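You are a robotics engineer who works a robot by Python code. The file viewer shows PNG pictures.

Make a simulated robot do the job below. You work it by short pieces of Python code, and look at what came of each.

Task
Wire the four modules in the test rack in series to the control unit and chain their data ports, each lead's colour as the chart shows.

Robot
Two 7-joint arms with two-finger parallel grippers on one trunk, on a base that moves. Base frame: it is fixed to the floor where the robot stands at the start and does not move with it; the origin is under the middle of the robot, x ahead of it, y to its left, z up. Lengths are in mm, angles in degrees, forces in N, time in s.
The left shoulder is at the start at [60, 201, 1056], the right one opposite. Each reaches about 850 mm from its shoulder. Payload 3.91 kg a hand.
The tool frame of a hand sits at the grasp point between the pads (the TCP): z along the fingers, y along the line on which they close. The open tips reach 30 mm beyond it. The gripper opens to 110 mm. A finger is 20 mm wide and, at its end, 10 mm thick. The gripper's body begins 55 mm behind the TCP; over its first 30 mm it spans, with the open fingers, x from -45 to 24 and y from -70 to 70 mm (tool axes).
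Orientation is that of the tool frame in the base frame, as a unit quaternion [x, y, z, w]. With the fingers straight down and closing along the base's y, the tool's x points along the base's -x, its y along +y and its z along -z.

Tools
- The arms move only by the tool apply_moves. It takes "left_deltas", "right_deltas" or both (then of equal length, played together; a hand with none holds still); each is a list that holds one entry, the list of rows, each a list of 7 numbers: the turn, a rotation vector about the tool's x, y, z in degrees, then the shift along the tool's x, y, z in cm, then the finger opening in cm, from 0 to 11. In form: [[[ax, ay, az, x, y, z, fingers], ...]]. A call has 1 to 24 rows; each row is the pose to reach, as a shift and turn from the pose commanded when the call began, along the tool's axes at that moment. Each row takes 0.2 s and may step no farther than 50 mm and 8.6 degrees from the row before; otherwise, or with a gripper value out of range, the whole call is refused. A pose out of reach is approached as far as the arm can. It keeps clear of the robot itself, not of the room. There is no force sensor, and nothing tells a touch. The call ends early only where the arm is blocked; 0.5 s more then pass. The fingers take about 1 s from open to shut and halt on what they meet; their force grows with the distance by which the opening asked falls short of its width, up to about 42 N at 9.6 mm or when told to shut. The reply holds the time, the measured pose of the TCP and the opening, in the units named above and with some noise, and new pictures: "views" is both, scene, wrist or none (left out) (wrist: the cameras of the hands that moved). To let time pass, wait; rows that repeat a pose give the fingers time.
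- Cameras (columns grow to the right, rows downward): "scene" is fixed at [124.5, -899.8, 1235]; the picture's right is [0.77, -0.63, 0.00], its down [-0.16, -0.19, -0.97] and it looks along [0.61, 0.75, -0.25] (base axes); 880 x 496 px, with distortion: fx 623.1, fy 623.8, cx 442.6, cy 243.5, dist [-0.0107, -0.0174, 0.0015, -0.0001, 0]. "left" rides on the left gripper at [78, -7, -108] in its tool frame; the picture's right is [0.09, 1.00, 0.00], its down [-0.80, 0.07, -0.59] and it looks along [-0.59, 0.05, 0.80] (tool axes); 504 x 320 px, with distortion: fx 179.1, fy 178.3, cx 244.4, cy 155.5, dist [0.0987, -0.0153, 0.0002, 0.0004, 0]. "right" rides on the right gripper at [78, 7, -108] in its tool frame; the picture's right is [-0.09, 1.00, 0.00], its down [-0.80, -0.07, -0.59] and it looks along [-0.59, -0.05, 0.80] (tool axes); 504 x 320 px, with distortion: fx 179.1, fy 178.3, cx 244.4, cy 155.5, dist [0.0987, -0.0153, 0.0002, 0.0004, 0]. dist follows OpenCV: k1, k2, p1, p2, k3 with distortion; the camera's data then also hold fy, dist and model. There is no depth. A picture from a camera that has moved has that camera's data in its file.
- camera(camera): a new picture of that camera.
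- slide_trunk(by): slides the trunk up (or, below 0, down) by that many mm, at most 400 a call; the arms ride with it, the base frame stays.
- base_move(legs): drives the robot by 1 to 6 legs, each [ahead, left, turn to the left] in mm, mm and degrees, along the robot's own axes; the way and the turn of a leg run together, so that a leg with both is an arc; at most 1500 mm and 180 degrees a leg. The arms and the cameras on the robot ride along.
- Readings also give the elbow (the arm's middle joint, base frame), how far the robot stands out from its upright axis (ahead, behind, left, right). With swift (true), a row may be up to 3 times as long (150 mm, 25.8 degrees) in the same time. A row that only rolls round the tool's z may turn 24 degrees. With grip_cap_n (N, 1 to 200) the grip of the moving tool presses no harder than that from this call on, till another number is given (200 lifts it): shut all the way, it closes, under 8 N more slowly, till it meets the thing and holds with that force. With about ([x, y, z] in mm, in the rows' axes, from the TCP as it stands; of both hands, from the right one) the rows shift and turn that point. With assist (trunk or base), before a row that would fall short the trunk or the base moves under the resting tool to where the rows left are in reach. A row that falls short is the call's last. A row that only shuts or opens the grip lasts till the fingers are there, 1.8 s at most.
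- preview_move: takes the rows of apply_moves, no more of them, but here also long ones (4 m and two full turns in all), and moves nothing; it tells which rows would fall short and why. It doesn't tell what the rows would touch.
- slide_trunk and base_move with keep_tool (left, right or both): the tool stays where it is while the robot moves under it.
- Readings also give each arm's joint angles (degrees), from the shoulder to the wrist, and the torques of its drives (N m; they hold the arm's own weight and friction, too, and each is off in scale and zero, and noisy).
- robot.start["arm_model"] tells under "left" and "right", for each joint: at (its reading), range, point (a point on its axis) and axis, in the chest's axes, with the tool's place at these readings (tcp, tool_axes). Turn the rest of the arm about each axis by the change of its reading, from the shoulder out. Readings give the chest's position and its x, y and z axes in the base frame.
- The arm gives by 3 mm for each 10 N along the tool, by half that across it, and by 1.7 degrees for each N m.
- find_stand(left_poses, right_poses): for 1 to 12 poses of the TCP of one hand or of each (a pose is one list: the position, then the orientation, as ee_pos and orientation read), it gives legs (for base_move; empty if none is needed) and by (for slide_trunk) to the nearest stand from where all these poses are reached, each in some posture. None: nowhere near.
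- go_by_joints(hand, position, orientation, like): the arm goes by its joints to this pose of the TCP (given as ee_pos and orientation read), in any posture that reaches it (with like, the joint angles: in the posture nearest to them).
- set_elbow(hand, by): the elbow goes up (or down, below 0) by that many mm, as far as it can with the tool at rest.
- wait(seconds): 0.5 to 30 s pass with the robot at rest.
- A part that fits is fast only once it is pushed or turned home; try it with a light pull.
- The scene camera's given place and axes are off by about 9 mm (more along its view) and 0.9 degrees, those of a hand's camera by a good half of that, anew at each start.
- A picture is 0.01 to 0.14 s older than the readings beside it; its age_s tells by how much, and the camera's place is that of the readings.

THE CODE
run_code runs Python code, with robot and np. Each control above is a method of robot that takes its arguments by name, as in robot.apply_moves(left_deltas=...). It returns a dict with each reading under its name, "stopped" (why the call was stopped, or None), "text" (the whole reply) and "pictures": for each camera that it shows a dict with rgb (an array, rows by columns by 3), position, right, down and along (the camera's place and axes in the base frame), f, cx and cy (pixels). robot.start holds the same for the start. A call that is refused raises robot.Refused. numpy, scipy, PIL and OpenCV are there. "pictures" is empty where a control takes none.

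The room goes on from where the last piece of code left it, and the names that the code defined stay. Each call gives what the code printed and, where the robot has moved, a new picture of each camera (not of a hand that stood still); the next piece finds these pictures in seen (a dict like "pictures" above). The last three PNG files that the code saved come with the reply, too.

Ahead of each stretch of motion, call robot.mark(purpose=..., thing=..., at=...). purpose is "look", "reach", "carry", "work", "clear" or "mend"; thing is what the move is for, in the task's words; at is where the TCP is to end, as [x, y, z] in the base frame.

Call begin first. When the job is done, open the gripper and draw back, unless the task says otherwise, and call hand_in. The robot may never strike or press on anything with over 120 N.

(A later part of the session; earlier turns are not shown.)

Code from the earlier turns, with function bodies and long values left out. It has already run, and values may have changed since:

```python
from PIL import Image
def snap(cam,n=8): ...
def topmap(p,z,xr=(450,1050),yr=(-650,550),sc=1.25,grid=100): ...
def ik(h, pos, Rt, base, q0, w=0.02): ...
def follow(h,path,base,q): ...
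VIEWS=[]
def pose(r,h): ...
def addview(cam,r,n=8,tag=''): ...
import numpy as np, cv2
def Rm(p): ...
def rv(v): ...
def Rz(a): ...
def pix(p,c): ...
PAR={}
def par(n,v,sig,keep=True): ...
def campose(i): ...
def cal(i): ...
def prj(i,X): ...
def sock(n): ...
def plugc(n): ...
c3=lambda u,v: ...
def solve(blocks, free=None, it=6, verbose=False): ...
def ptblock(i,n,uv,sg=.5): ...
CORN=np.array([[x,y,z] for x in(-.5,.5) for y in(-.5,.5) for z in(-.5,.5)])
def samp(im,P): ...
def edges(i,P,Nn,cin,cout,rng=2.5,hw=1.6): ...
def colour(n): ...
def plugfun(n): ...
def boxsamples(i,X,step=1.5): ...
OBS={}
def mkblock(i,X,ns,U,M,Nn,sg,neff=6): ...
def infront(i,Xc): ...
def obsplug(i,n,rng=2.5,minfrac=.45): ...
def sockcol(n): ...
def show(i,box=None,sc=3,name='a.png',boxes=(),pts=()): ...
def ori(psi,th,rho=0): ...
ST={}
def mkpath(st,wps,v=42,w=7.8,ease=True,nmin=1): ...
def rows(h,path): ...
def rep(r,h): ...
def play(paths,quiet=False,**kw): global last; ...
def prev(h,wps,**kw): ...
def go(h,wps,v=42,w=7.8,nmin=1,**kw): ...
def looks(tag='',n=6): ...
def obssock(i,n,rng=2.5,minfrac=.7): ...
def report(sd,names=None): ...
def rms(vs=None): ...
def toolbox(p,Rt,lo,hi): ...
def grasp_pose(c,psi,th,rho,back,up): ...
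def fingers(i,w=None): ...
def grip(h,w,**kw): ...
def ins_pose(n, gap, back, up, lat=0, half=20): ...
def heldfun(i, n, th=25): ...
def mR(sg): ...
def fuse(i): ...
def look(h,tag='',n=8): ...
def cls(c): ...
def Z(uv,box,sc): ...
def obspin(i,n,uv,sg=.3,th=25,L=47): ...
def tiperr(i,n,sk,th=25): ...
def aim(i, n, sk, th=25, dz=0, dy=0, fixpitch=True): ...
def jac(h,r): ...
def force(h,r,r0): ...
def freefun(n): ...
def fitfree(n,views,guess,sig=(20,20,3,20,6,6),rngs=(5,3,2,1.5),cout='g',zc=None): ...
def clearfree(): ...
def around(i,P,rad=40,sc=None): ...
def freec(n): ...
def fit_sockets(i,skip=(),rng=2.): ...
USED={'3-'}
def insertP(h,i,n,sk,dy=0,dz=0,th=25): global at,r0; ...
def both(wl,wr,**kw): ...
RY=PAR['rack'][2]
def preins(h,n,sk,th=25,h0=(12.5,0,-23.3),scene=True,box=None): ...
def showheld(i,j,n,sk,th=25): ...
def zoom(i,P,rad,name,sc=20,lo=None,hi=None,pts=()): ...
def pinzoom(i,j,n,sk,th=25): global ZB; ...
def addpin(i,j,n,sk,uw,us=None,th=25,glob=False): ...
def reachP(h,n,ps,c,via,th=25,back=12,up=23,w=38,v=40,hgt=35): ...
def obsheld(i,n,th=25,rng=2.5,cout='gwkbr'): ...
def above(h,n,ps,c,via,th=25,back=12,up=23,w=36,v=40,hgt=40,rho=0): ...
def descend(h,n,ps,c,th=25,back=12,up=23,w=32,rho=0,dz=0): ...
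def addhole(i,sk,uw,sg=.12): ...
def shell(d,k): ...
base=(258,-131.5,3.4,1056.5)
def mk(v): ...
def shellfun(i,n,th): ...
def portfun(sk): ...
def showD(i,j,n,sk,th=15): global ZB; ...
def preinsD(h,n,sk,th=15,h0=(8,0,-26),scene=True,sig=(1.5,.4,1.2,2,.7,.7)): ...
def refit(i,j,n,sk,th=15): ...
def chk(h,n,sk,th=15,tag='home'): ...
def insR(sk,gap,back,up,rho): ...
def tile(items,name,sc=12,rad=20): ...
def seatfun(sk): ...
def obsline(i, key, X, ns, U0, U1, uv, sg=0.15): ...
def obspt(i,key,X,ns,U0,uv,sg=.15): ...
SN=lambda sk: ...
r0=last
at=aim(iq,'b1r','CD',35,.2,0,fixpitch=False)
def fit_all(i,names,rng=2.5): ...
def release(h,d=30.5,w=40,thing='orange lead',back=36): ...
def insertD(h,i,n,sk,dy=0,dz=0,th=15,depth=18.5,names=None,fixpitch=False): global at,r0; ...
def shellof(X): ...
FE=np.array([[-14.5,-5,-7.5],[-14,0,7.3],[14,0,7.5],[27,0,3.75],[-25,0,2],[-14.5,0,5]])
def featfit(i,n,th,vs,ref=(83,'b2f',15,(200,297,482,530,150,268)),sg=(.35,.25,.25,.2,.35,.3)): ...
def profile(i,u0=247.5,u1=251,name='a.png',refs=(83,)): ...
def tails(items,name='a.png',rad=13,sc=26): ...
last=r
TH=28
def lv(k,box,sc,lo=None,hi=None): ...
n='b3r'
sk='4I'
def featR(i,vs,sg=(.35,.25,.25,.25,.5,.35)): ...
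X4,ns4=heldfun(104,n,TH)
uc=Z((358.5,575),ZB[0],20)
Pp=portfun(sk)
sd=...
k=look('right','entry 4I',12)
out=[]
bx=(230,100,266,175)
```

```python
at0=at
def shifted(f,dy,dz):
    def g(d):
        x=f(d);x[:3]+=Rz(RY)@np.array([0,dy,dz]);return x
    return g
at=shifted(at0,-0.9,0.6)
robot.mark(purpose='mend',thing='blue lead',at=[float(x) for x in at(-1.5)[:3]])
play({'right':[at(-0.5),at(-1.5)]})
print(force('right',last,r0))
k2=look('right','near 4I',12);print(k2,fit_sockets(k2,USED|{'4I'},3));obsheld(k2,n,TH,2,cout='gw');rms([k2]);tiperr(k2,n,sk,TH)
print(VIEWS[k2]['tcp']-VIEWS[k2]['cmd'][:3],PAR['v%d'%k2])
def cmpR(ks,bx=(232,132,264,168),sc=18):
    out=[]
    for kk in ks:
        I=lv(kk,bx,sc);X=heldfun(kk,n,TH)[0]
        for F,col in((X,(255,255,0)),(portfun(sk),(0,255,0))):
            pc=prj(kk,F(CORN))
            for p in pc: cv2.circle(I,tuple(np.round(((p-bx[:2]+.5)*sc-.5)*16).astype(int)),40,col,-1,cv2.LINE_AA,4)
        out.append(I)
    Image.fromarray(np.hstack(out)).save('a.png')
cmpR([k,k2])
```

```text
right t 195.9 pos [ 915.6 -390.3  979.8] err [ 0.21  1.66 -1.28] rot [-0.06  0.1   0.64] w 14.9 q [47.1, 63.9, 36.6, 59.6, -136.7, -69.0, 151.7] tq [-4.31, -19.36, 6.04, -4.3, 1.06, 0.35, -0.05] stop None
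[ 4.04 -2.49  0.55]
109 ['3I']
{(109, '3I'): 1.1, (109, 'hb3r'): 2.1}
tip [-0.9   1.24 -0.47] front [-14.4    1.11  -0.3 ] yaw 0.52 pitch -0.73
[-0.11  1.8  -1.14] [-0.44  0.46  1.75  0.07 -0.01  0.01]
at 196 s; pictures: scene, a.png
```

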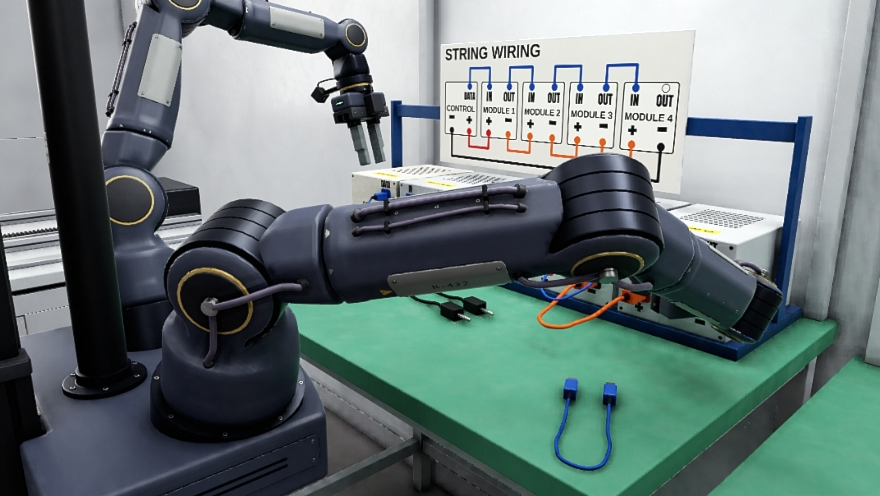

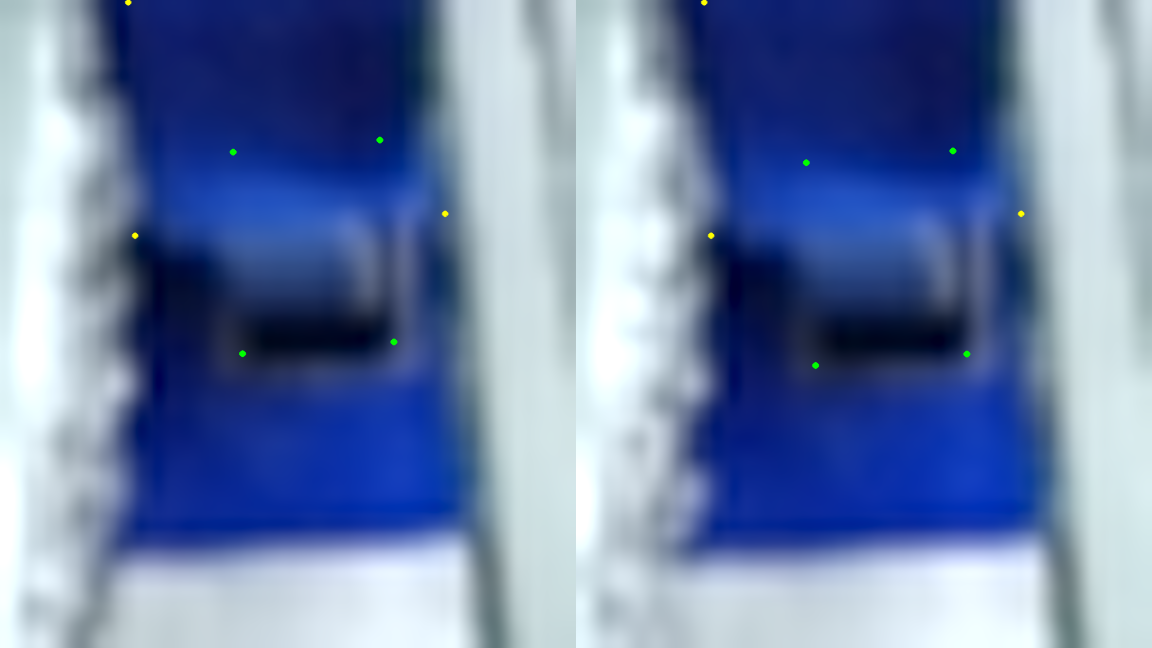

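```python
play({'right':[at(-5.5),at(-4.5),at(-3.2)]})
print(force('right',last,r0))
k3=look('right','near 4I',12);print(k3,fit_sockets(k3,USED|{'4I'},3));obsheld(k3,n,TH,2,cout='gw');rms([k3]);tiperr(k3,n,sk,TH)
print(VIEWS[k3]['tcp']-VIEWS[k3]['cmd'][:3],PAR['v%d'%k3]);print(Rz(RY).T@(VIEWS[k3]['tcp']-VIEWS[k2]['tcp']))
cmpR([k2,k3])
```

```text
right t 196.8 pos [ 913.6 -393.2  979.7] err [-0.09 -1.12 -1.38] rot [ 0.08 -0.02  0.25] w 14.9 q [47.6, 63.4, 36.7, 60.5, -136.3, -68.6, 151.1] tq [-5.16, -17.95, 5.48, -3.32, 0.61, -0.6, 0.03] stop None
[-0.67 -0.77  0.4 ]
110 ['3I']
{(110, '3I'): 1.1, (110, 'hb3r'): 1.7}
tip [-2.55 -1.78 -0.07] front [-16.05  -1.79   0.09] yaw 0.06 pitch -0.68
[-0.45 -0.67 -0.79] [-0.06  0.22  1.72  0.07 -0.01 -0.  ]
[-2.22 -2.44  0.35]
at 197 s; pictures: scene, a.png
```

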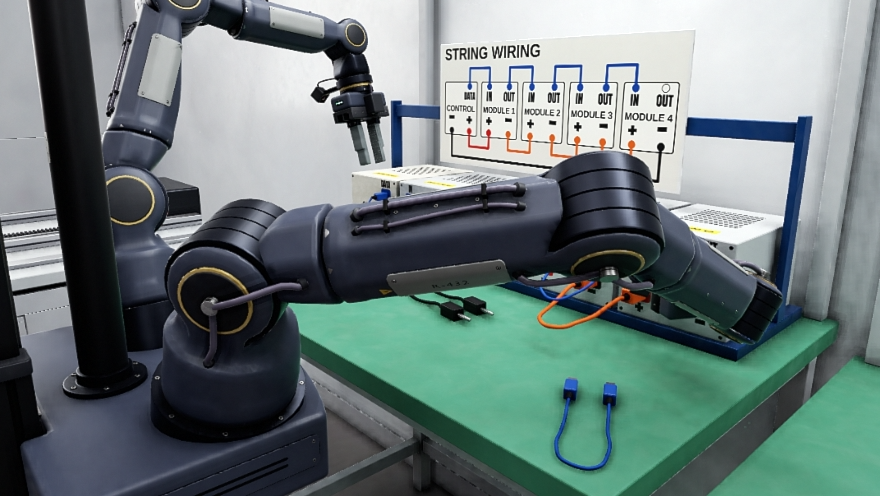

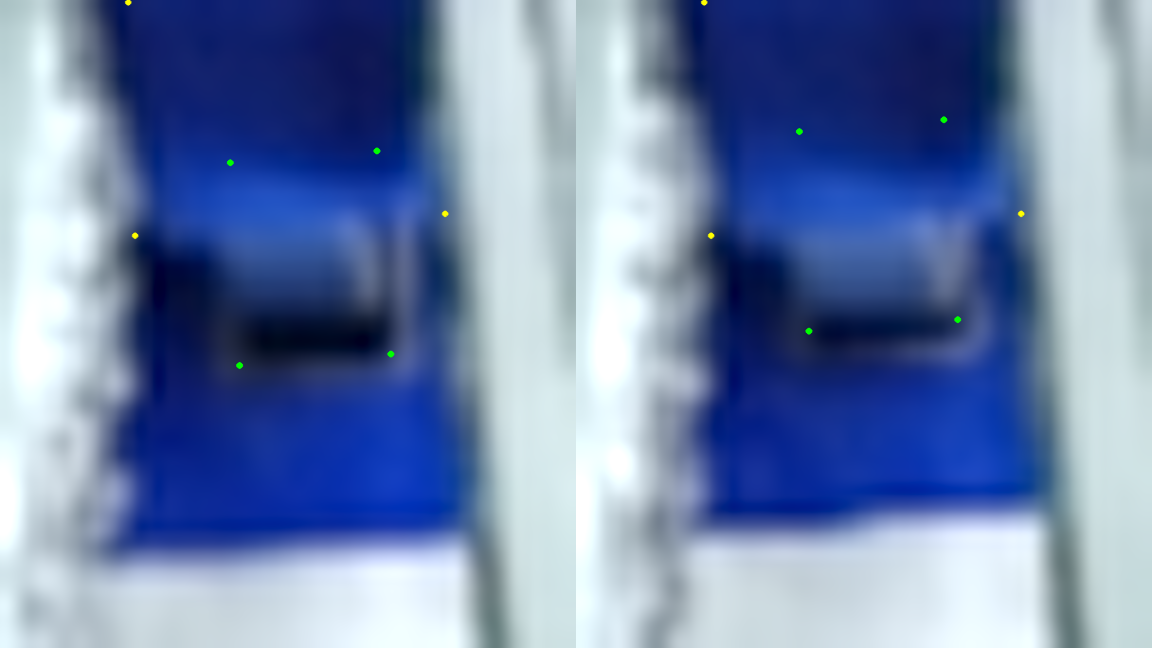

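```python
at=shifted(at0,0.1,0.9)
play({'right':[at(-2.4)]})
k4=look('right','near 4I',12);print(k4,fit_sockets(k4,USED|{'4I'},3));obsheld(k4,n,TH,2,cout='gw');rms([k4]);tiperr(k4,n,sk,TH)
print(VIEWS[k4]['tcp']-VIEWS[k4]['cmd'][:3],PAR['v%d'%k4]);print(Rz(RY).T@(VIEWS[k4]['tcp']-VIEWS[k2]['tcp']),force('right',last,r0))
cmpR([k2,k4])
```

```text
right t 197.2 pos [ 914.7 -392.   980.5] err [ 0.28 -0.98 -0.88] rot [0.11 0.14 0.25] w 14.9 q [47.5, 63.4, 36.7, 60.4, -136.2, -68.5, 151.3] tq [-4.99, -18.56, 5.37, -3.37, 0.65, -0.45, 0.04] stop None
111 ['3I']
{(111, '3I'): 1.1, (111, 'hb3r'): 1.9}
tip [-1.54 -0.94  0.74] front [-15.04  -0.96   0.91] yaw 0.09 pitch -0.73
[ 0.01 -0.84 -0.53] [-0.28  0.23  1.99  0.08 -0.01  0.01]
[-0.98 -1.65  0.91] [-0.12 -1.14  0.28]
at 197 s; pictures: scene, a.png
```

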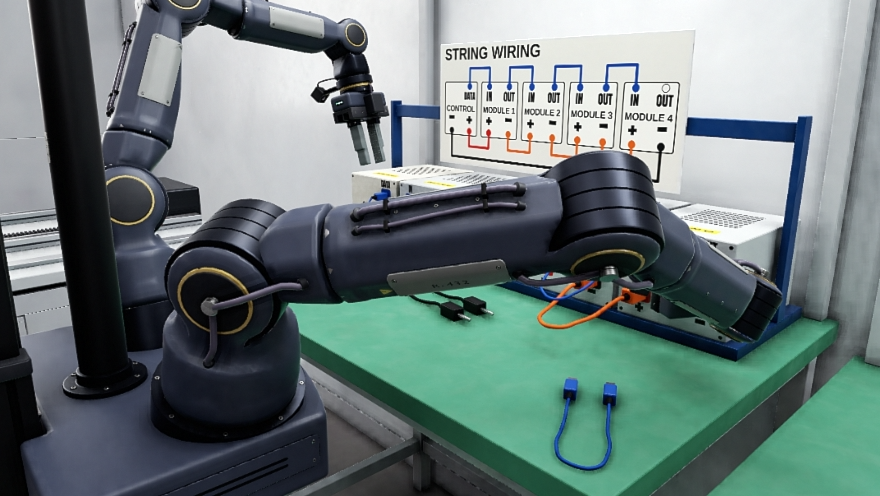

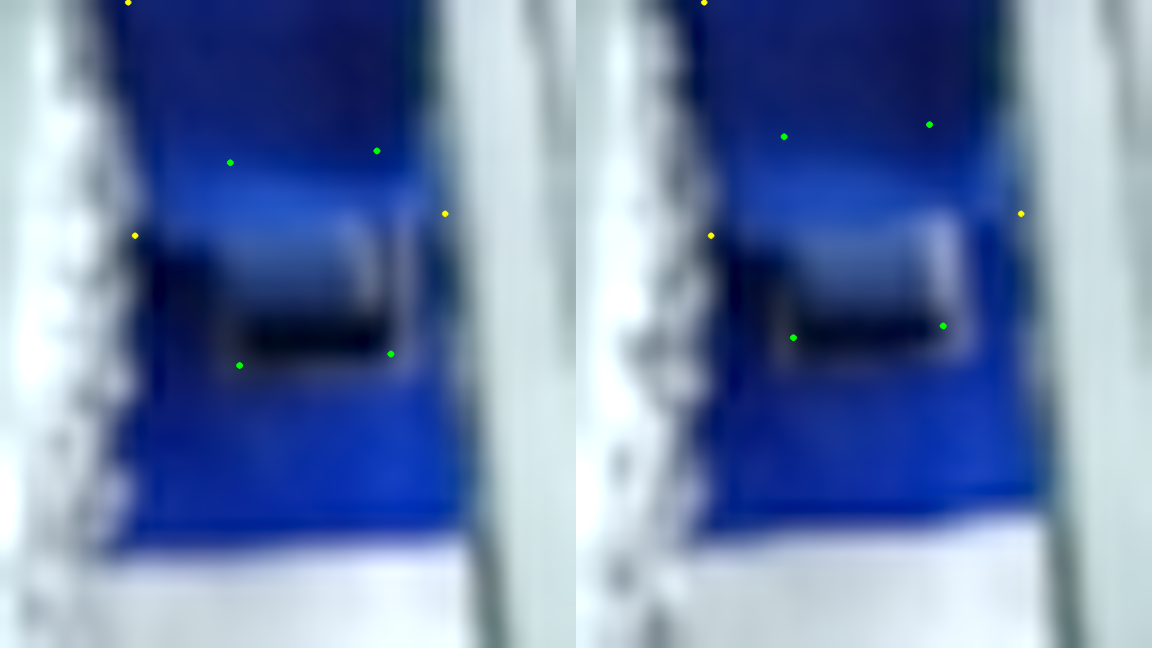

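```python
at=shifted(at0,0.4,0.55)
robot.mark(purpose='work',thing='blue lead',at=[float(x) for x in at(13)[:3]])
play({'right':[at(-1.5),at(0),at(1.5)]});F=force('right',last,r0);print('F entry',F)
if F[0]<4:
    ps=[at(d) for d in(6,11,15,17.5)];ps[-1][4]+=.3
    play({'right':ps});USED.add(sk)
k5=chk('right',n,sk,TH);print(VIEWS[k5]['tcp']-VIEWS[k5]['cmd'][:3],Rz(RY).T@(VIEWS[k5]['tcp']-VIEWS[k2]['tcp']))
cmpR([k2,k5])
```

```text
right t 198.1 pos [ 918.7 -391.7  979.4] err [ 0.42 -1.26 -1.63] rot [ 0.08 -0.02  0.25] w 14.9 q [46.8, 64.0, 36.4, 59.0, -136.3, -68.9, 151.7] tq [-5.92, -17.62, 5.77, -3.11, 0.74, -0.12, -0.01] stop None
F entry [ 2.56  0.57 -0.19]
right t 199.4 pos [ 929.4 -392.2  979.9] err [-4.84 -2.93 -1.13] rot [ 0.16 -0.03  1.04] w 14.9 q [44.1, 65.3, 33.8, 54.5, -135.1, -71.2, 152.9] tq [-7.99, -17.83, 6.15, -6.16, 1.44, 2.67, 0.07] stop None
F [18.57  0.65 -2.51]
112 []
{(112, 'hb3r'): 1.9}
tip [12.87 -2.02 -1.53] front [-0.63 -2.16 -1.38] yaw 0.57 pitch -0.64
[-5.4  -2.7  -0.53] [13.4  -2.8   0.56]
at 199 s; pictures: scene, right, a.png
```

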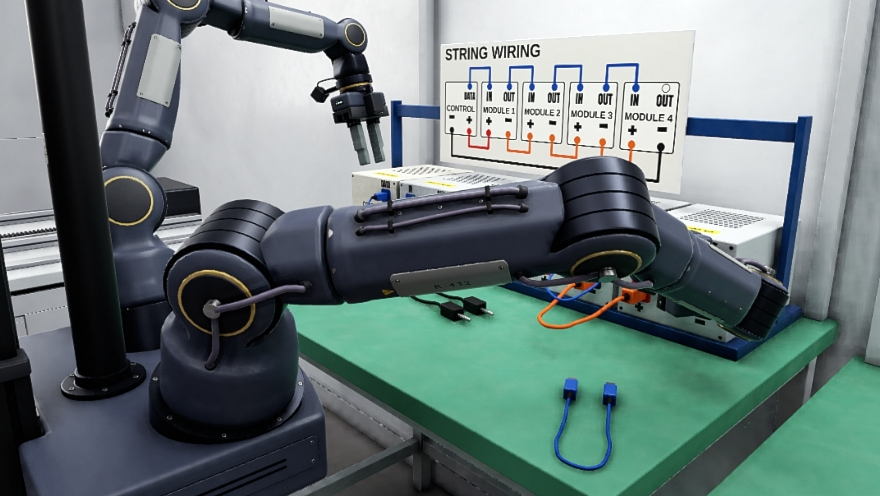

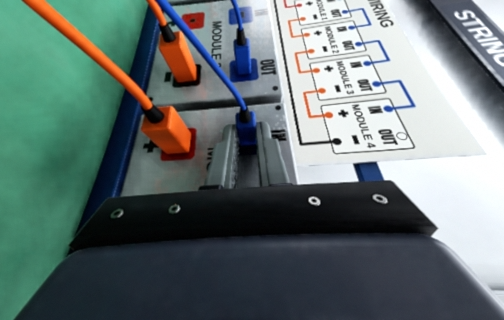

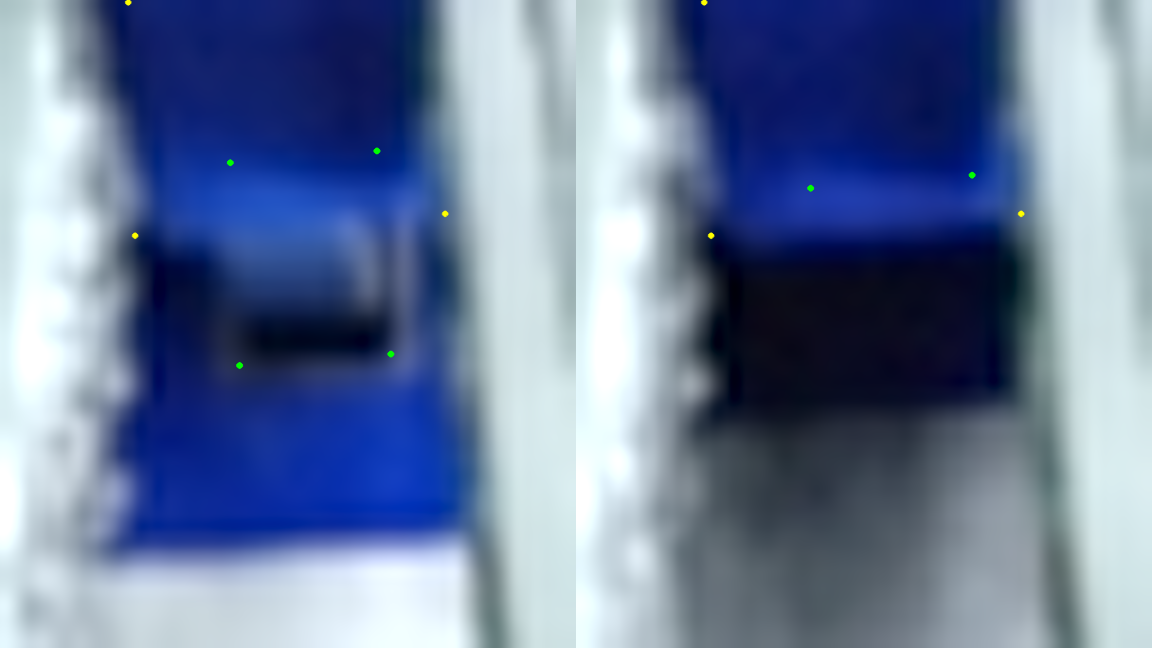

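```python
il=look('left','watch',10);print(il,fit_sockets(il,USED))
show(il,None,2.6,'a.png')
Image.fromarray(topmap(cal(il),857,(470,960),(-560,520),1.3)).save('b.png')
Image.fromarray(topmap(cal(105),857,(470,960),(-620,520),1.25)).save('c.png')
print(PAR['p_kn'],PAR['p_kf'],PAR['p_o1r'],PAR['p_o1l'],PAR['dimP'])
```

```text
113 []
[ 750.4  -138.23  -92.65] [ 797.96 -141.03  -93.18] [643.94 335.34 161.69] [657.62 381.79 161.81] [39.74 21.94 20.24]
at 199 s; pictures: a.png, b.png, c.png
```

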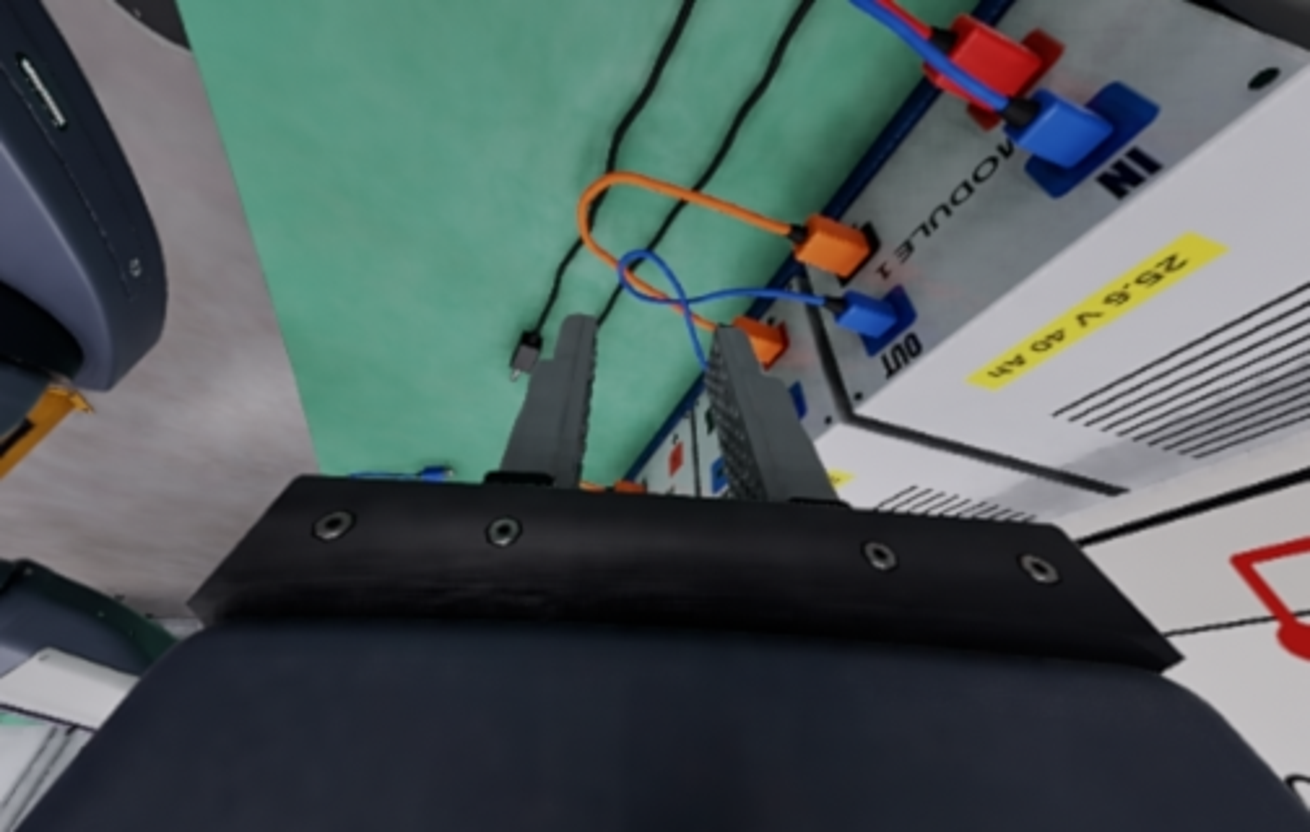

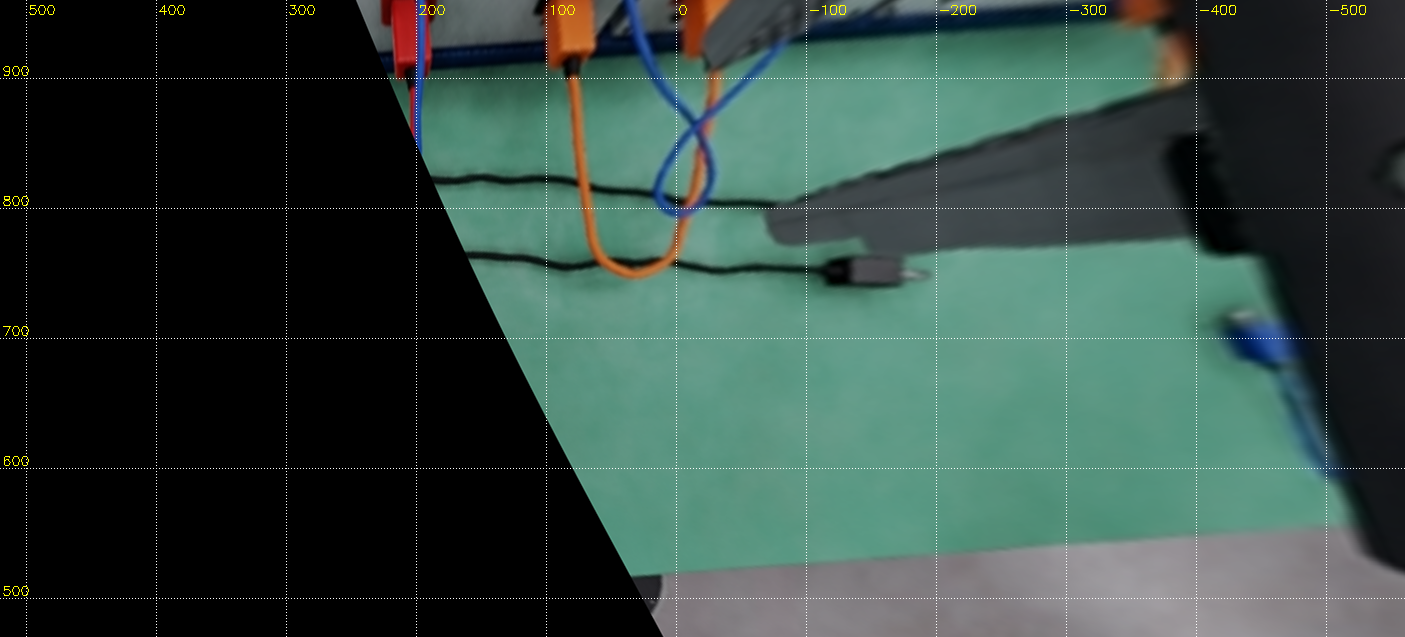

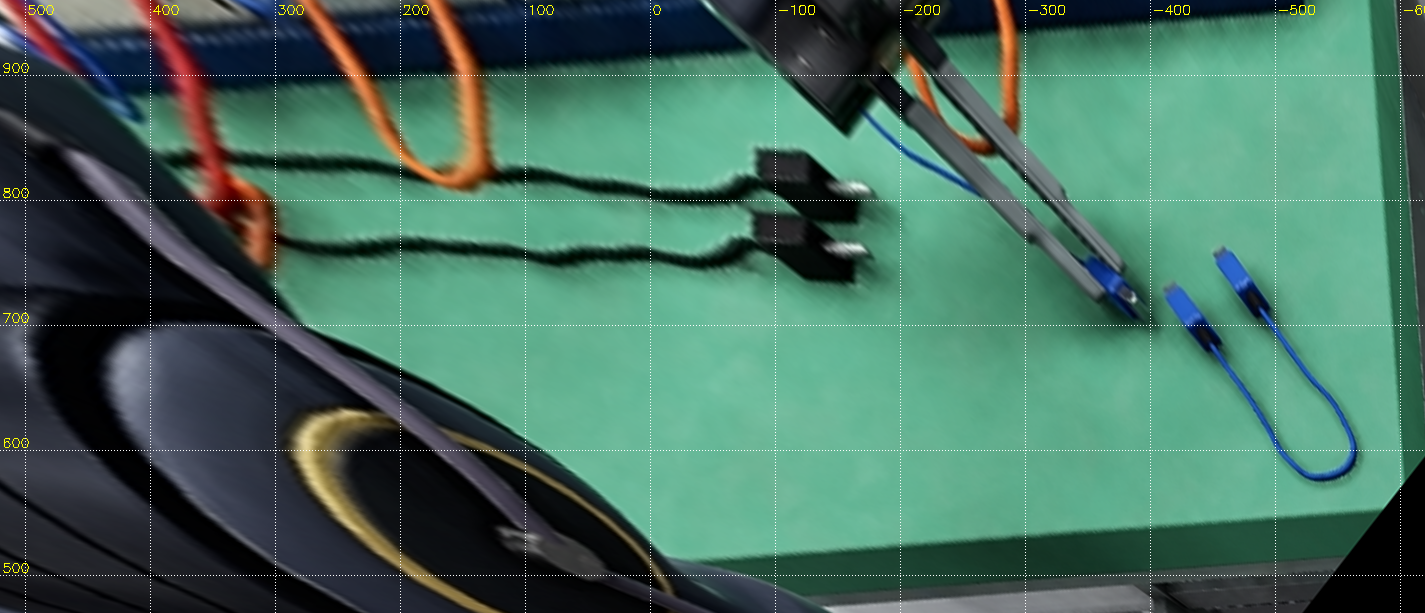

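```python
at=shifted(at0,-1.3,0.55)
x=at(12.5);x[6]=30;up=x.copy();up[:3]-=42*ori(*x[3:6])[:,2];print(up)
cn=plugc('kn');cf=plugc('kf');print(cn,cf)
gn=grasp_pose(cn,-93,25,0,12,23);pren=gn-35*ori(-93,25)[:,2]
viaR=[tuple(up),(830,-420,1040,-8,26,60,32),(760,-300,1060,-45,25,22,34),(745,-160,1010,-85,25,0,34)]
W1=viaR+[(*pren,-93,25,0,34),(*gn,-93,25,0,34)]
prev('right',W1)
p4=ins_pose('4-',42,12,23);pc=ins_pose('C-',42,12,23);print(p4,pc)
W2=W1+[(700,-140,915,-80,25,0,34),(630,-175,935,-42,25,0,34),(640,-280,980,-45,25,0,34),(700,-390,1020,-45,25,0,34),(800,-460,975,-25,25,0,34),(*p4,RY,25,0,34),(*ins_pose('4-',-7,12,23),RY,25,0,34)]
prev('right',W2)
```

```text
[ 912.02 -429.58  981.03    3.59   28.     90.     30.  ]
[ 750.4  -138.23  863.95] [ 797.96 -141.03  863.95]
23 rows: right hand would fall short: row 13, 14, 15, 16, 17, 18, 19, 20, 21, 22, 23 (row 13: joint 7 at its end (1 is at the shoulder); short by 8.0 mm and 3.0 degrees; another posture of the arm reaches the last pose; with assist the robot looks for a place from which the rows are in reach)
[ 886.18 -466.1   940.38] [823.33 391.69 940.39]
44 rows: right hand would fall short: row 8, 9, 10, 11, 12, 13, 14, 15, 16, 17, 18 (row 8: joint 7 at its end (1 is at the shoulder); short by 31.0 mm and 12.0 degrees; another posture of the arm reaches the last pose; with assist the robot looks for a place from which the rows are in reach)
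at 199 s; pictures: scene
```

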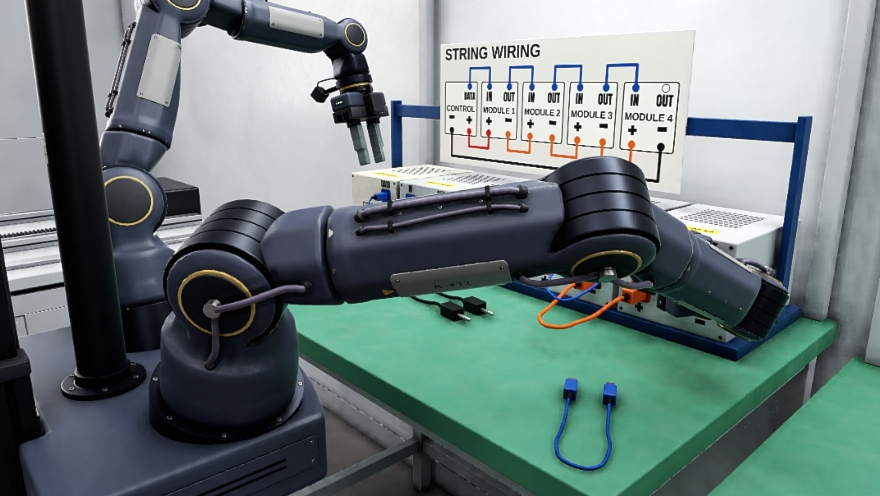

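```python
def sim(h,wps,q=None,st=None,step=1,w=0.02):
    q=np.array(last[h+'_joint angles']) if q is None else q
    P=mkpath(ST[h] if st is None else st,wps)
    for k,s in enumerate(P):
        q,e,el=ik(h,s[:3],ori(*s[3:6]),base,q,w)
        if k%step==0 or k==len(P)-1: print(k,np.round(s[:6]),np.round(q),e,np.round(el))
    return q
for via in ([(835,-415,1030,-10,28,80,32),(770,-390,1040,-60,28,35,34),(745,-260,1030,-95,25,4,34)],
            [(835,-415,1020,-15,28,82,32),(770,-390,1030,-70,28,42,34),(745,-260,1030,-98,25,8,34)],
            [(830,-415,1030,-20,30,84,32),(765,-370,1040,-65,32,50,34),(745,-240,1030,-95,27,12,34)]):
    W1=[tuple(up)]+via+[(*pren,-93,25,0,34),(*gn,-93,25,0,34)]
    prev('right',W1)
sim('right',W1,step=2)
```

```text
26 rows: every row is in reach
26 rows: every row is in reach
25 rows: every row is in reach
0 [ 926. -410.  981.    4.   28.   90.] [  45.   65.   33.   53. -135.  -73.  154.] 0.0 [ 560. -569. 1114.]
2 [ 869. -425. 1004.   -5.   29.   88.] [  57.   52.   37.   79. -127.  -60.  142.] 0.0 [ 490. -601. 1176.]
4 [ 831. -415. 1030.  -20.   30.   84.] [  67.   40.   46.  102. -106.  -40.  123.] 0.0 [ 429. -600. 1232.]
6 [ 805. -405. 1035.  -33.   31.   77.] [ 67.  29.  46. 118. -69. -32.  93.] 0.0 [ 406. -566. 1285.]
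8 [ 787. -395. 1038.  -45.   31.   68.] [ 51.  17.  34. 127. -29. -31.  67.] 0.0 [ 401. -507. 1335.]
10 [ 773. -383. 1040.  -56.   32.   58.] [ 29.  12.  24. 130.  21. -30.  31.] 0.0 [ 396. -469. 1357.]
12 [ 763. -366. 1040.  -67.   32.   48.] [ 15.  13.  23. 127.  66. -42.  -1.] 0.0 [ 410. -455. 1360.]
14 [ 756. -340. 1039.  -78.   31.   37.] [  6.  19.  27. 119.  90. -59. -15.] 0.0 [ 446. -443. 1353.]
16 [ 749. -304. 1036.  -87.   29.   26.] [  0.  27.  29. 107. 106. -75. -20.] 0.0 [ 491. -422. 1339.]
18 [ 745. -247. 1031.  -95.   27.   13.] [ -6.  38.  30.  93. 118. -89. -23.] 0.0 [ 539. -388. 1315.]
20 [ 748. -174.  998.  -94.   26.    5.] [-12.  50.  31.  81. 123. -93. -24.] 0.0 [ 584. -338. 1278.]
22 [ 751. -118.  941.  -93.   25.    0.] [-16.  62.  30.  73. 123. -93. -23.] 0.0 [ 615. -289. 1232.]
24 [ 751. -126.  887.  -93.   25.    0.] [-13.  66.  28.  75. 120. -87. -21.] 0.0 [ 628. -290. 1209.]
at 199 s; pictures: scene
```

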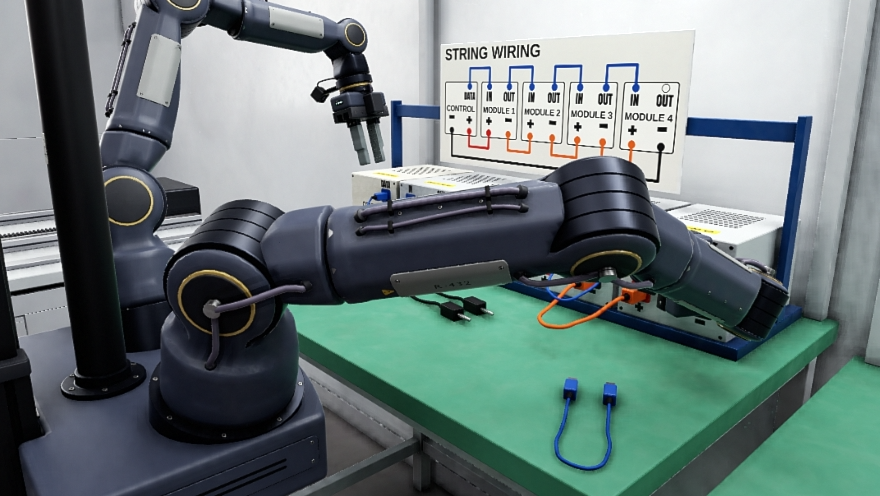

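```python
tailR=[(700,-140,915,-80,25,0,34),(630,-175,935,-42,25,0,34),(640,-280,980,-45,25,0,34),(700,-390,1020,-45,25,0,34),(800,-460,975,-25,25,0,34),(*p4,RY,25,0,34),(*ins_pose('4-',-7,12,23),RY,25,0,34),(750,-450,1000,70,15,0,34)]
VIAS=([(835,-415,1030,-10,28,80,32),(770,-390,1040,-60,28,35,34),(745,-260,1030,-95,25,4,34)],
            [(835,-415,1020,-15,28,82,32),(770,-390,1030,-70,28,42,34),(745,-260,1030,-98,25,8,34)],
            [(840,-415,1030,-8,28,78,32),(780,-385,1040,-55,27,30,34),(745,-260,1030,-92,25,2,34)])
def prev2(h,path):
    r=robot.preview_move(**{h+'_deltas':rows(h,np.array(path))});print(r['text'])
for via in VIAS:
    W1=[tuple(up)]+via+[(*pren,-93,25,0,34),(*gn,-93,25,0,34)]
    P=mkpath(ST['right'],W1);idx=np.unique(np.linspace(0,len(P)-1,16).round().astype(int))
    prev2('right',list(P[idx])+[np.array(t) for t in tailR])
    sim('right',W1,step=3)
```

```text
every row is in reach
0 [ 927. -410.  981.    4.   28.   90.] [  45.   66.   33.   52. -135.  -73.  154.] 0.0 [ 561. -568. 1113.]
3 [ 839. -416. 1028.   -9.   28.   81.] [  60.   42.   38.   89. -125.  -53.  139.] 0.0 [ 458. -590. 1228.]
6 [ 805. -407. 1036.  -26.   28.   67.] [  65.   25.   44.  110. -106.  -28.  125.] 0.0 [ 403. -553. 1299.]
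9 [ 786. -401. 1039.  -42.   28.   51.] [ 44.  11.  29. 120. -59.  -7.  93.] 0.0 [ 384. -482. 1353.]
12 [ 771. -391. 1040.  -59.   28.   36.] [ -8.   9. -10. 119. -81.  22. 133.] 0.0 [ 389. -432. 1373.]
15 [ 758. -359. 1039.  -76.   27.   22.] [-16.  18.  -5. 110. -62.  52. 132.] 0.0 [ 432. -406. 1369.]
18 [ 746. -290. 1033.  -93.   25.    7.] [-22.  31.  -2.  93. -45.  76. 136.] 0.0 [ 493. -357. 1351.]
21 [ 748. -177.  994.  -94.   25.    1.] [-28.  47.   1.  80. -38.  83. 143.] 0.0 [ 545. -284. 1313.]
24 [ 752. -117.  902.  -93.   25.    0.] [-30.  62.   2.  73. -38.  78. 148.] 0.0 [ 582. -227. 1256.]
25 [ 751. -126.  887.  -93.   25.    0.] [-29.  63.   1.  75. -39.  75. 148.] 0.0 [ 586. -230. 1253.]
every row is in reach
0 [ 927. -410.  981.    4.   28.   90.] [  45.   66.   33.   53. -135.  -73.  154.] 0.0 [ 560. -569. 1114.]
3 [ 844. -417. 1016.  -11.   28.   84.] [  61.   44.   40.   91. -122.  -51.  136.] 0.0 [ 459. -599. 1214.]
6 [ 809. -408. 1025.  -31.   28.   73.] [ 68.  30.  48. 114. -86. -27. 106.] 0.0 [ 406. -573. 1278.]
9 [ 789. -402. 1029.  -49.   28.   60.] [ 40.  14.  25. 125. -23. -21.  63.] 0.0 [ 401. -487. 1347.]
12 [ 773. -393. 1030.  -67.   28.   45.] [  4.  11.   3. 124.  66. -27.  -6.] 0.0 [ 402. -443. 1367.]
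15 [ 759. -362. 1030.  -82.   27.   29.] [ -5.  18.   9. 113. 105. -54. -28.] 0.0 [ 440. -424. 1361.]
18 [ 746. -289. 1030.  -96.   25.   12.] [-12.  31.  13.  95. 126. -79. -32.] 0.0 [ 504. -384. 1341.]
21 [ 748. -176.  996.  -96.   25.    3.] [-20.  48.  16.  80. 133. -88. -30.] 0.0 [ 565. -313. 1299.]
24 [ 752. -117.  902.  -93.   25.    0.] [-22.  63.  15.  73. 132. -83. -27.] 0.0 [ 604. -257. 1240.]
25 [ 751. -126.  887.  -93.   25.    0.] [-21.  64.  15.  75. 131. -81. -26.] 0.0 [ 608. -261. 1236.]
right hand would fall short: row 9, 10, 11, 12, 13, 14, 15, 16, 17, 18, 19 (row 9: joint 7 at its end (1 is at the shoulder); short by 12.0 mm and 10.0 degrees; another posture of the arm reaches the last pose; with assist the robot looks for a place from which the rows are in reach)
0 [ 927. -411.  981.    4.   28.   90.] [  45.   66.   33.   52. -135.  -73.  154.] 0.0 [ 560. -569. 1113.]
3 [ 841. -415. 1030.   -8.   28.   78.] [  58.   40.   37.   89. -127.  -53.  141.] 0.0 [ 459. -584. 1236.]
6 [ 811. -405. 1036.  -24.   28.   61.] [  60.   24.   40.  108. -117.  -27.  134.] 0.0 [ 410. -540. 1308.]
9 [ 794. -397. 1039.  -40.   27.   44.] [  23.   11.   10.  116. -134.   -6.  167.] 0.1 [ 395. -462. 1360.]
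12 [ 778. -383. 1040.  -57.   27.   29.] [ -58.   71. -107.  116.  -90.  -54.  170.] 12.4 [ 483. -103. 1256.]
15 [ 760. -344. 1038.  -75.   26.   14.] [-54.  30. -54. 104. -29.  45. 105.] 0.0 [ 427. -292. 1378.]
18 [ 745. -258. 1030.  -92.   25.    2.] [-53.  44. -47.  88. -14.  71. 114.] 0.0 [ 465. -226. 1349.]
21 [ 750. -148.  973.  -93.   25.    0.] [-53.  59. -40.  76.  -6.  75. 122.] 0.0 [ 492. -159. 1299.]
24 [ 751. -126.  887.  -93.   25.    0.] [-51.  69. -37.  75.  -3.  67. 126.] 0.0 [ 517. -128. 1253.]
at 199 s; pictures: scene
```

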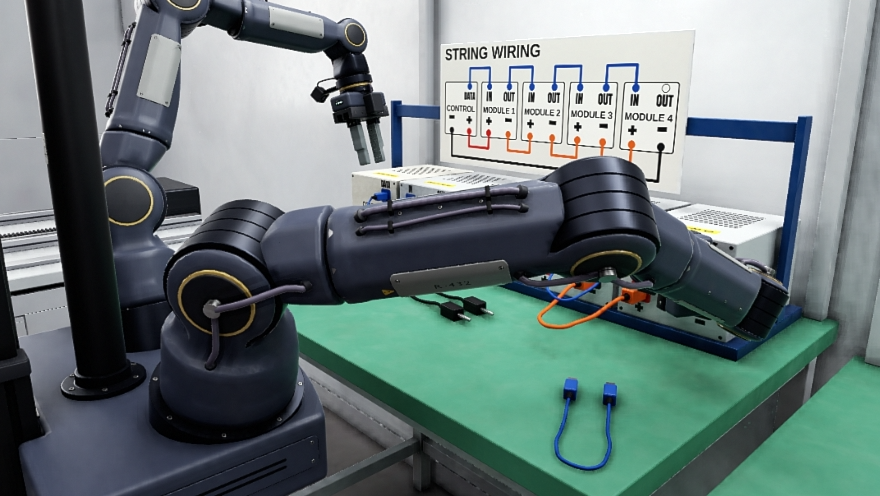

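```python
via=[(835,-415,1027,-11.5,28,80.5,32),(770,-390,1037,-63,28,37,34),(745,-260,1030,-96,25,5,34)]
W1=[tuple(up)]+via+[(*pren,-93,25,0,34),(*gn,-93,25,0,34)]
P=mkpath(ST['right'],W1);idx=np.unique(np.linspace(0,len(P)-1,16).round().astype(int))
r=robot.preview_move(right_deltas=rows('right',np.array(list(P[idx])+[np.array(t) for t in tailR])));print(r['text'])
if 'every row' in r['text']:
    up=release('right',12.5,30,'blue lead',42)
    i=reachP('right','kn',-93,cn,[up]+via,w=34)
    j=looks();show(j,(490,180,720,340),5,'c.png',[seatfun('3O')[0],seatfun('4I')[0]])
    show(j,(410,270,520,340),10,'b.png',[plugfun('kn')[0]]+fingers(i))
```

```text
every row is in reach
right t 208.1 pos [ 750.1 -126.4  886.4] err [-0.93 -0.16 -0.55] rot [-0.    0.16 -0.02] w 33.7 q [-66.5, 97.0, -86.0, 76.1, 50.6, 81.6, 92.6] tq [-3.78, -16.0, -6.44, -1.53, -0.27, 0.0, -0.05] stop None
at 208 s; pictures: scene, right, a.png, c.png, b.png
```

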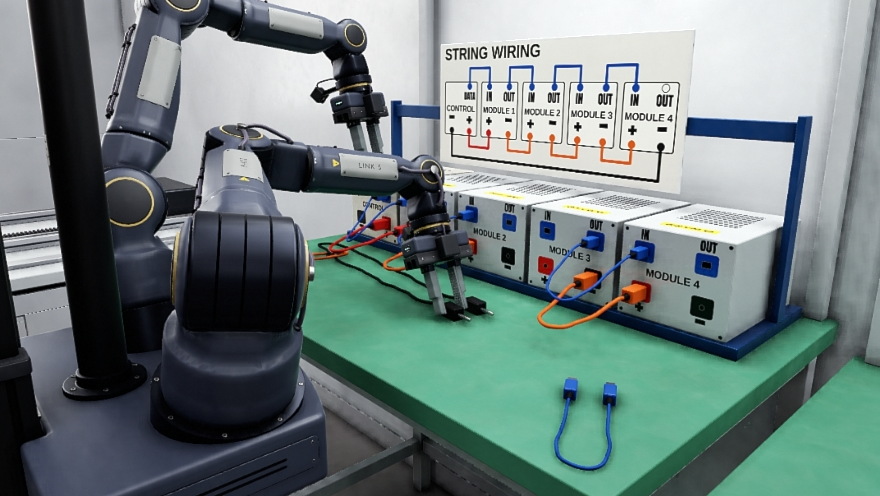

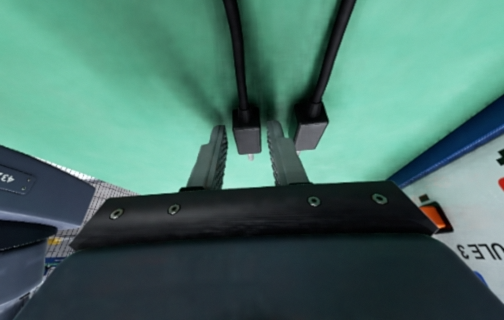

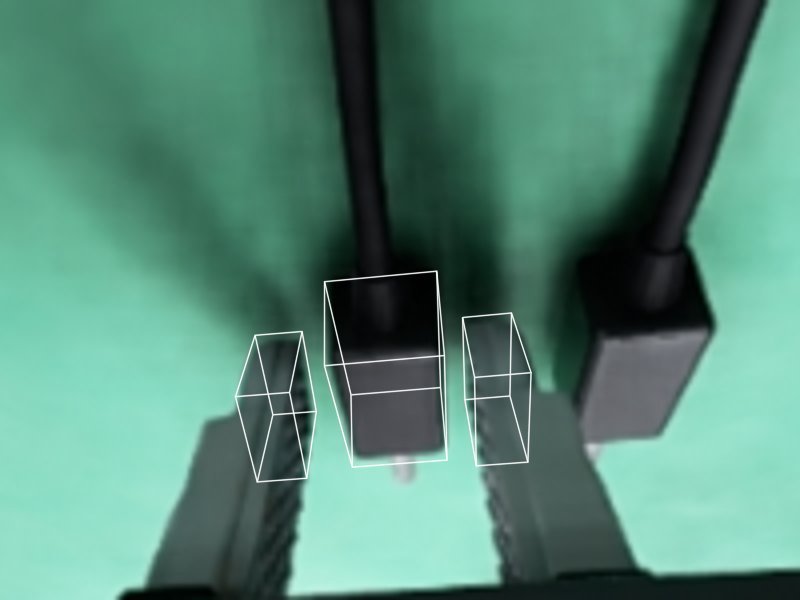

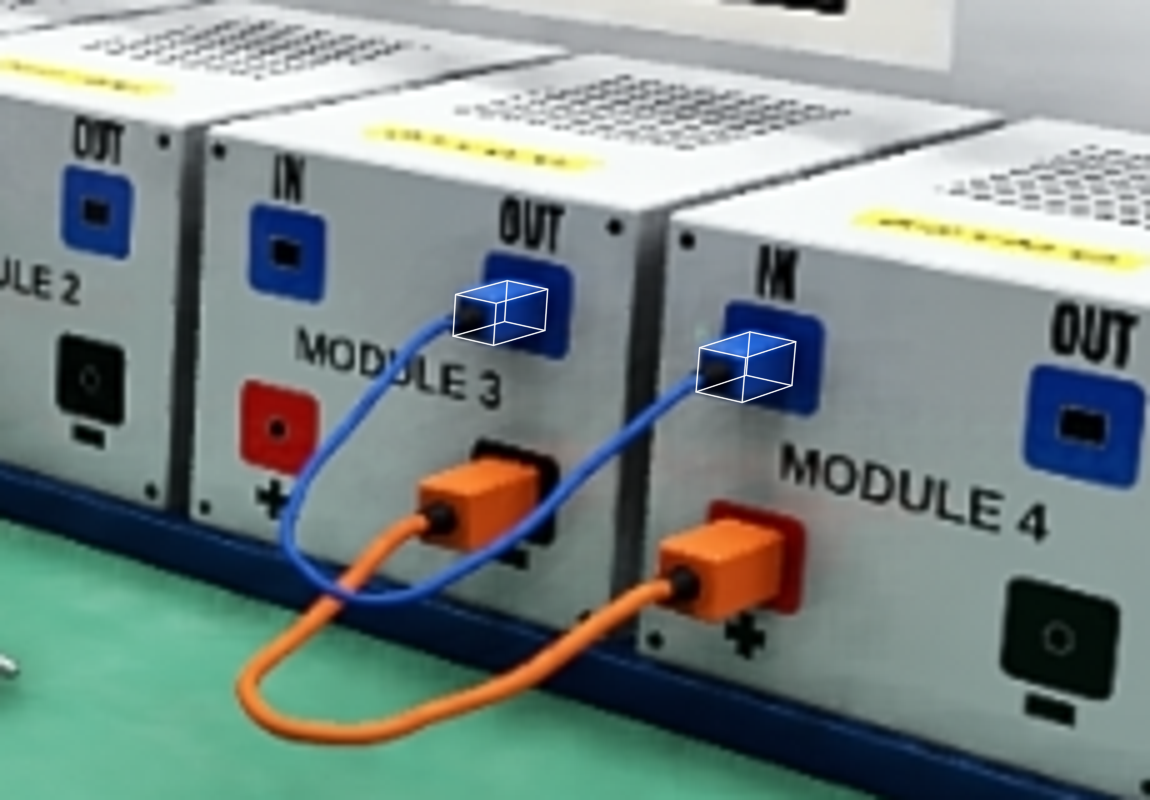

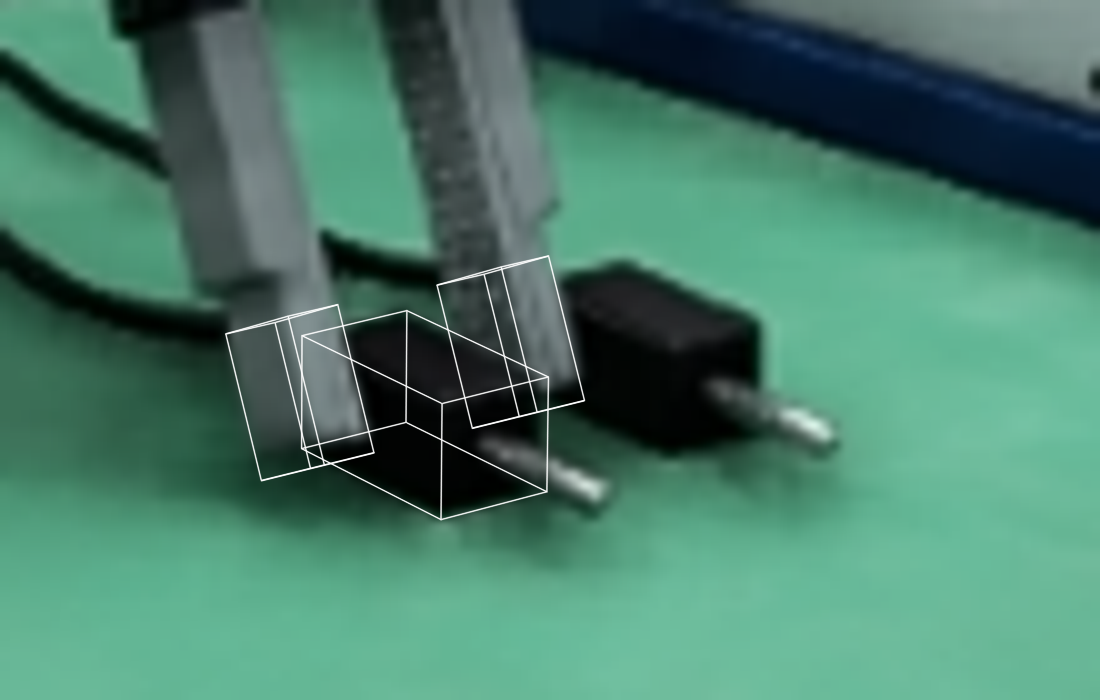

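```python
print(last['right_elbow'],last['left_elbow'],last['left_joint angles'])
q=sim('right',tailR[:2],step=2)
prev('right',tailR[:-1])
gf=grasp_pose([785,-175,864],-90,25,0,12,23)
sim('left',[(790,-60,1050,-88,25,0,36),(*gf,-90,25,0,36)],step=3)
```

```text
[447.8, -19.5, 1121.9] [431.4, 174.8, 1354.2] [-6.3, 22.7, -6.9, 75.5, -2.8, 77.5, -73.5]
0 [ 733. -131.  897.  -89.   25.    0.] [-70.  96. -86.  81.  50.  79.  88.] 0.0 [ 425.  -13. 1131.]
2 [ 685. -146.  920.  -74.   25.    0.] [-82.  92. -85.  97.  49.  70.  71.] 0.0 [ 360.   -8. 1160.]
4 [ 651. -159.  930.  -60.   25.    0.] [-90.  87. -83. 110.  49.  61.  55.] 0.0 [ 312.  -17. 1188.]
6 [ 632. -172.  935.  -45.   25.    0.] [-95.  81. -82. 119.  50.  51.  39.] 0.0 [ 285.  -36. 1220.]
7 [ 630. -175.  935.  -42.   25.    0.] [-95.  79. -81. 120.  51.  48.  35.] 0.0 [ 283.  -41. 1228.]
22 rows: every row is in reach
0 [ 764.  108. 1109.  -72.   16.    0.] [ -7.  25.  -6.  75.  -2.  77. -74.] 0.0 [ 438.  171. 1352.]
3 [ 786.   -6. 1079.  -85.   23.    0.] [-11.  33.   1.  75.   3.  71. -77.] 0.0 [ 482.  148. 1335.]
6 [ 790. -102. 1010.  -89.   25.    0.] [-17.  43.   3.  76.   4.  60. -75.] 0.0 [ 526.  108. 1310.]
9 [ 786. -157.  904.  -90.   25.    0.] [-18.  56.   3.  79.   3.  45. -76.] 0.0 [ 571.   72. 1265.]
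10 [ 785. -163.  887.  -90.   25.    0.] [-18.  58.   3.  79.   3.  43. -76.] 0.0 [ 578.   67. 1256.]
at 208 s; pictures: scene
```

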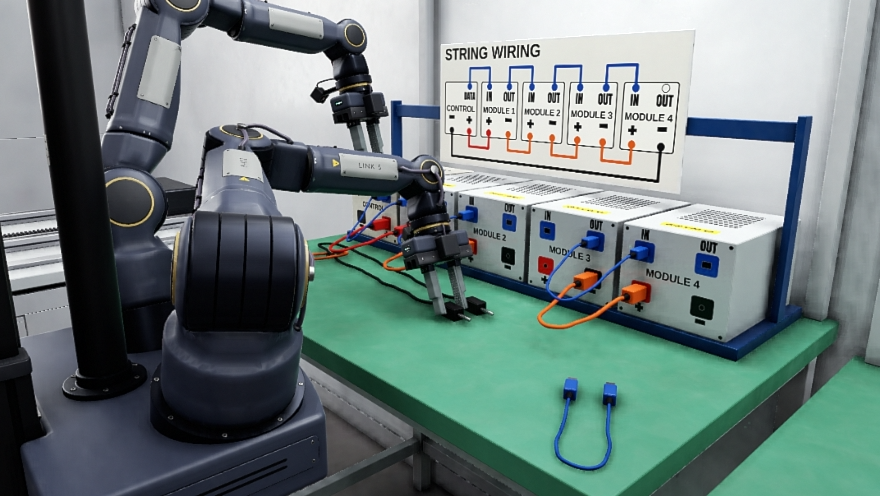

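```python
robot.mark(purpose='reach',thing='black lead',at=[float(x) for x in gn])
r=robot.set_elbow(hand='right',by=160);last=r;print(r['text'][:400]);rep(r,'right');print(r['right_elbow'])
```

```text
t: 209.9
left_ee_pos: [761.4, 130.5, 1111.2]
left_orientation: [0.568, 0.812, -0.077, 0.11]
left_width: 35.8
left_joint angles: [-6.2, 22.7, -7.0, 75.8, -2.7, 77.1, -73.6]
left_joint torques: [-4.53, -12.16, 2.08, -5.8, 0.22, -0.06, 0.03]
left_elbow: [430.3, 173.3, 1354.4]
right_ee_pos: [749.9, -126.0, 886.7]
right_orientation: [0.708, 0.672, -0.158, 0.148]
right_width: 33.7
right_joint angles: [-
right t 209.9 pos [ 749.9 -126.   886.7] err [-1.13  0.24 -0.25] rot [-0.    0.16 -0.02] w 33.7 q [-50.4, 68.0, -35.8, 76.1, -4.8, 67.0, 127.1] tq [-4.82, -15.36, -2.51, -5.1, -0.18, 0.43, -0.06] stop None
[518.3, -131.6, 1256.2]
at 210 s; pictures: scene
```

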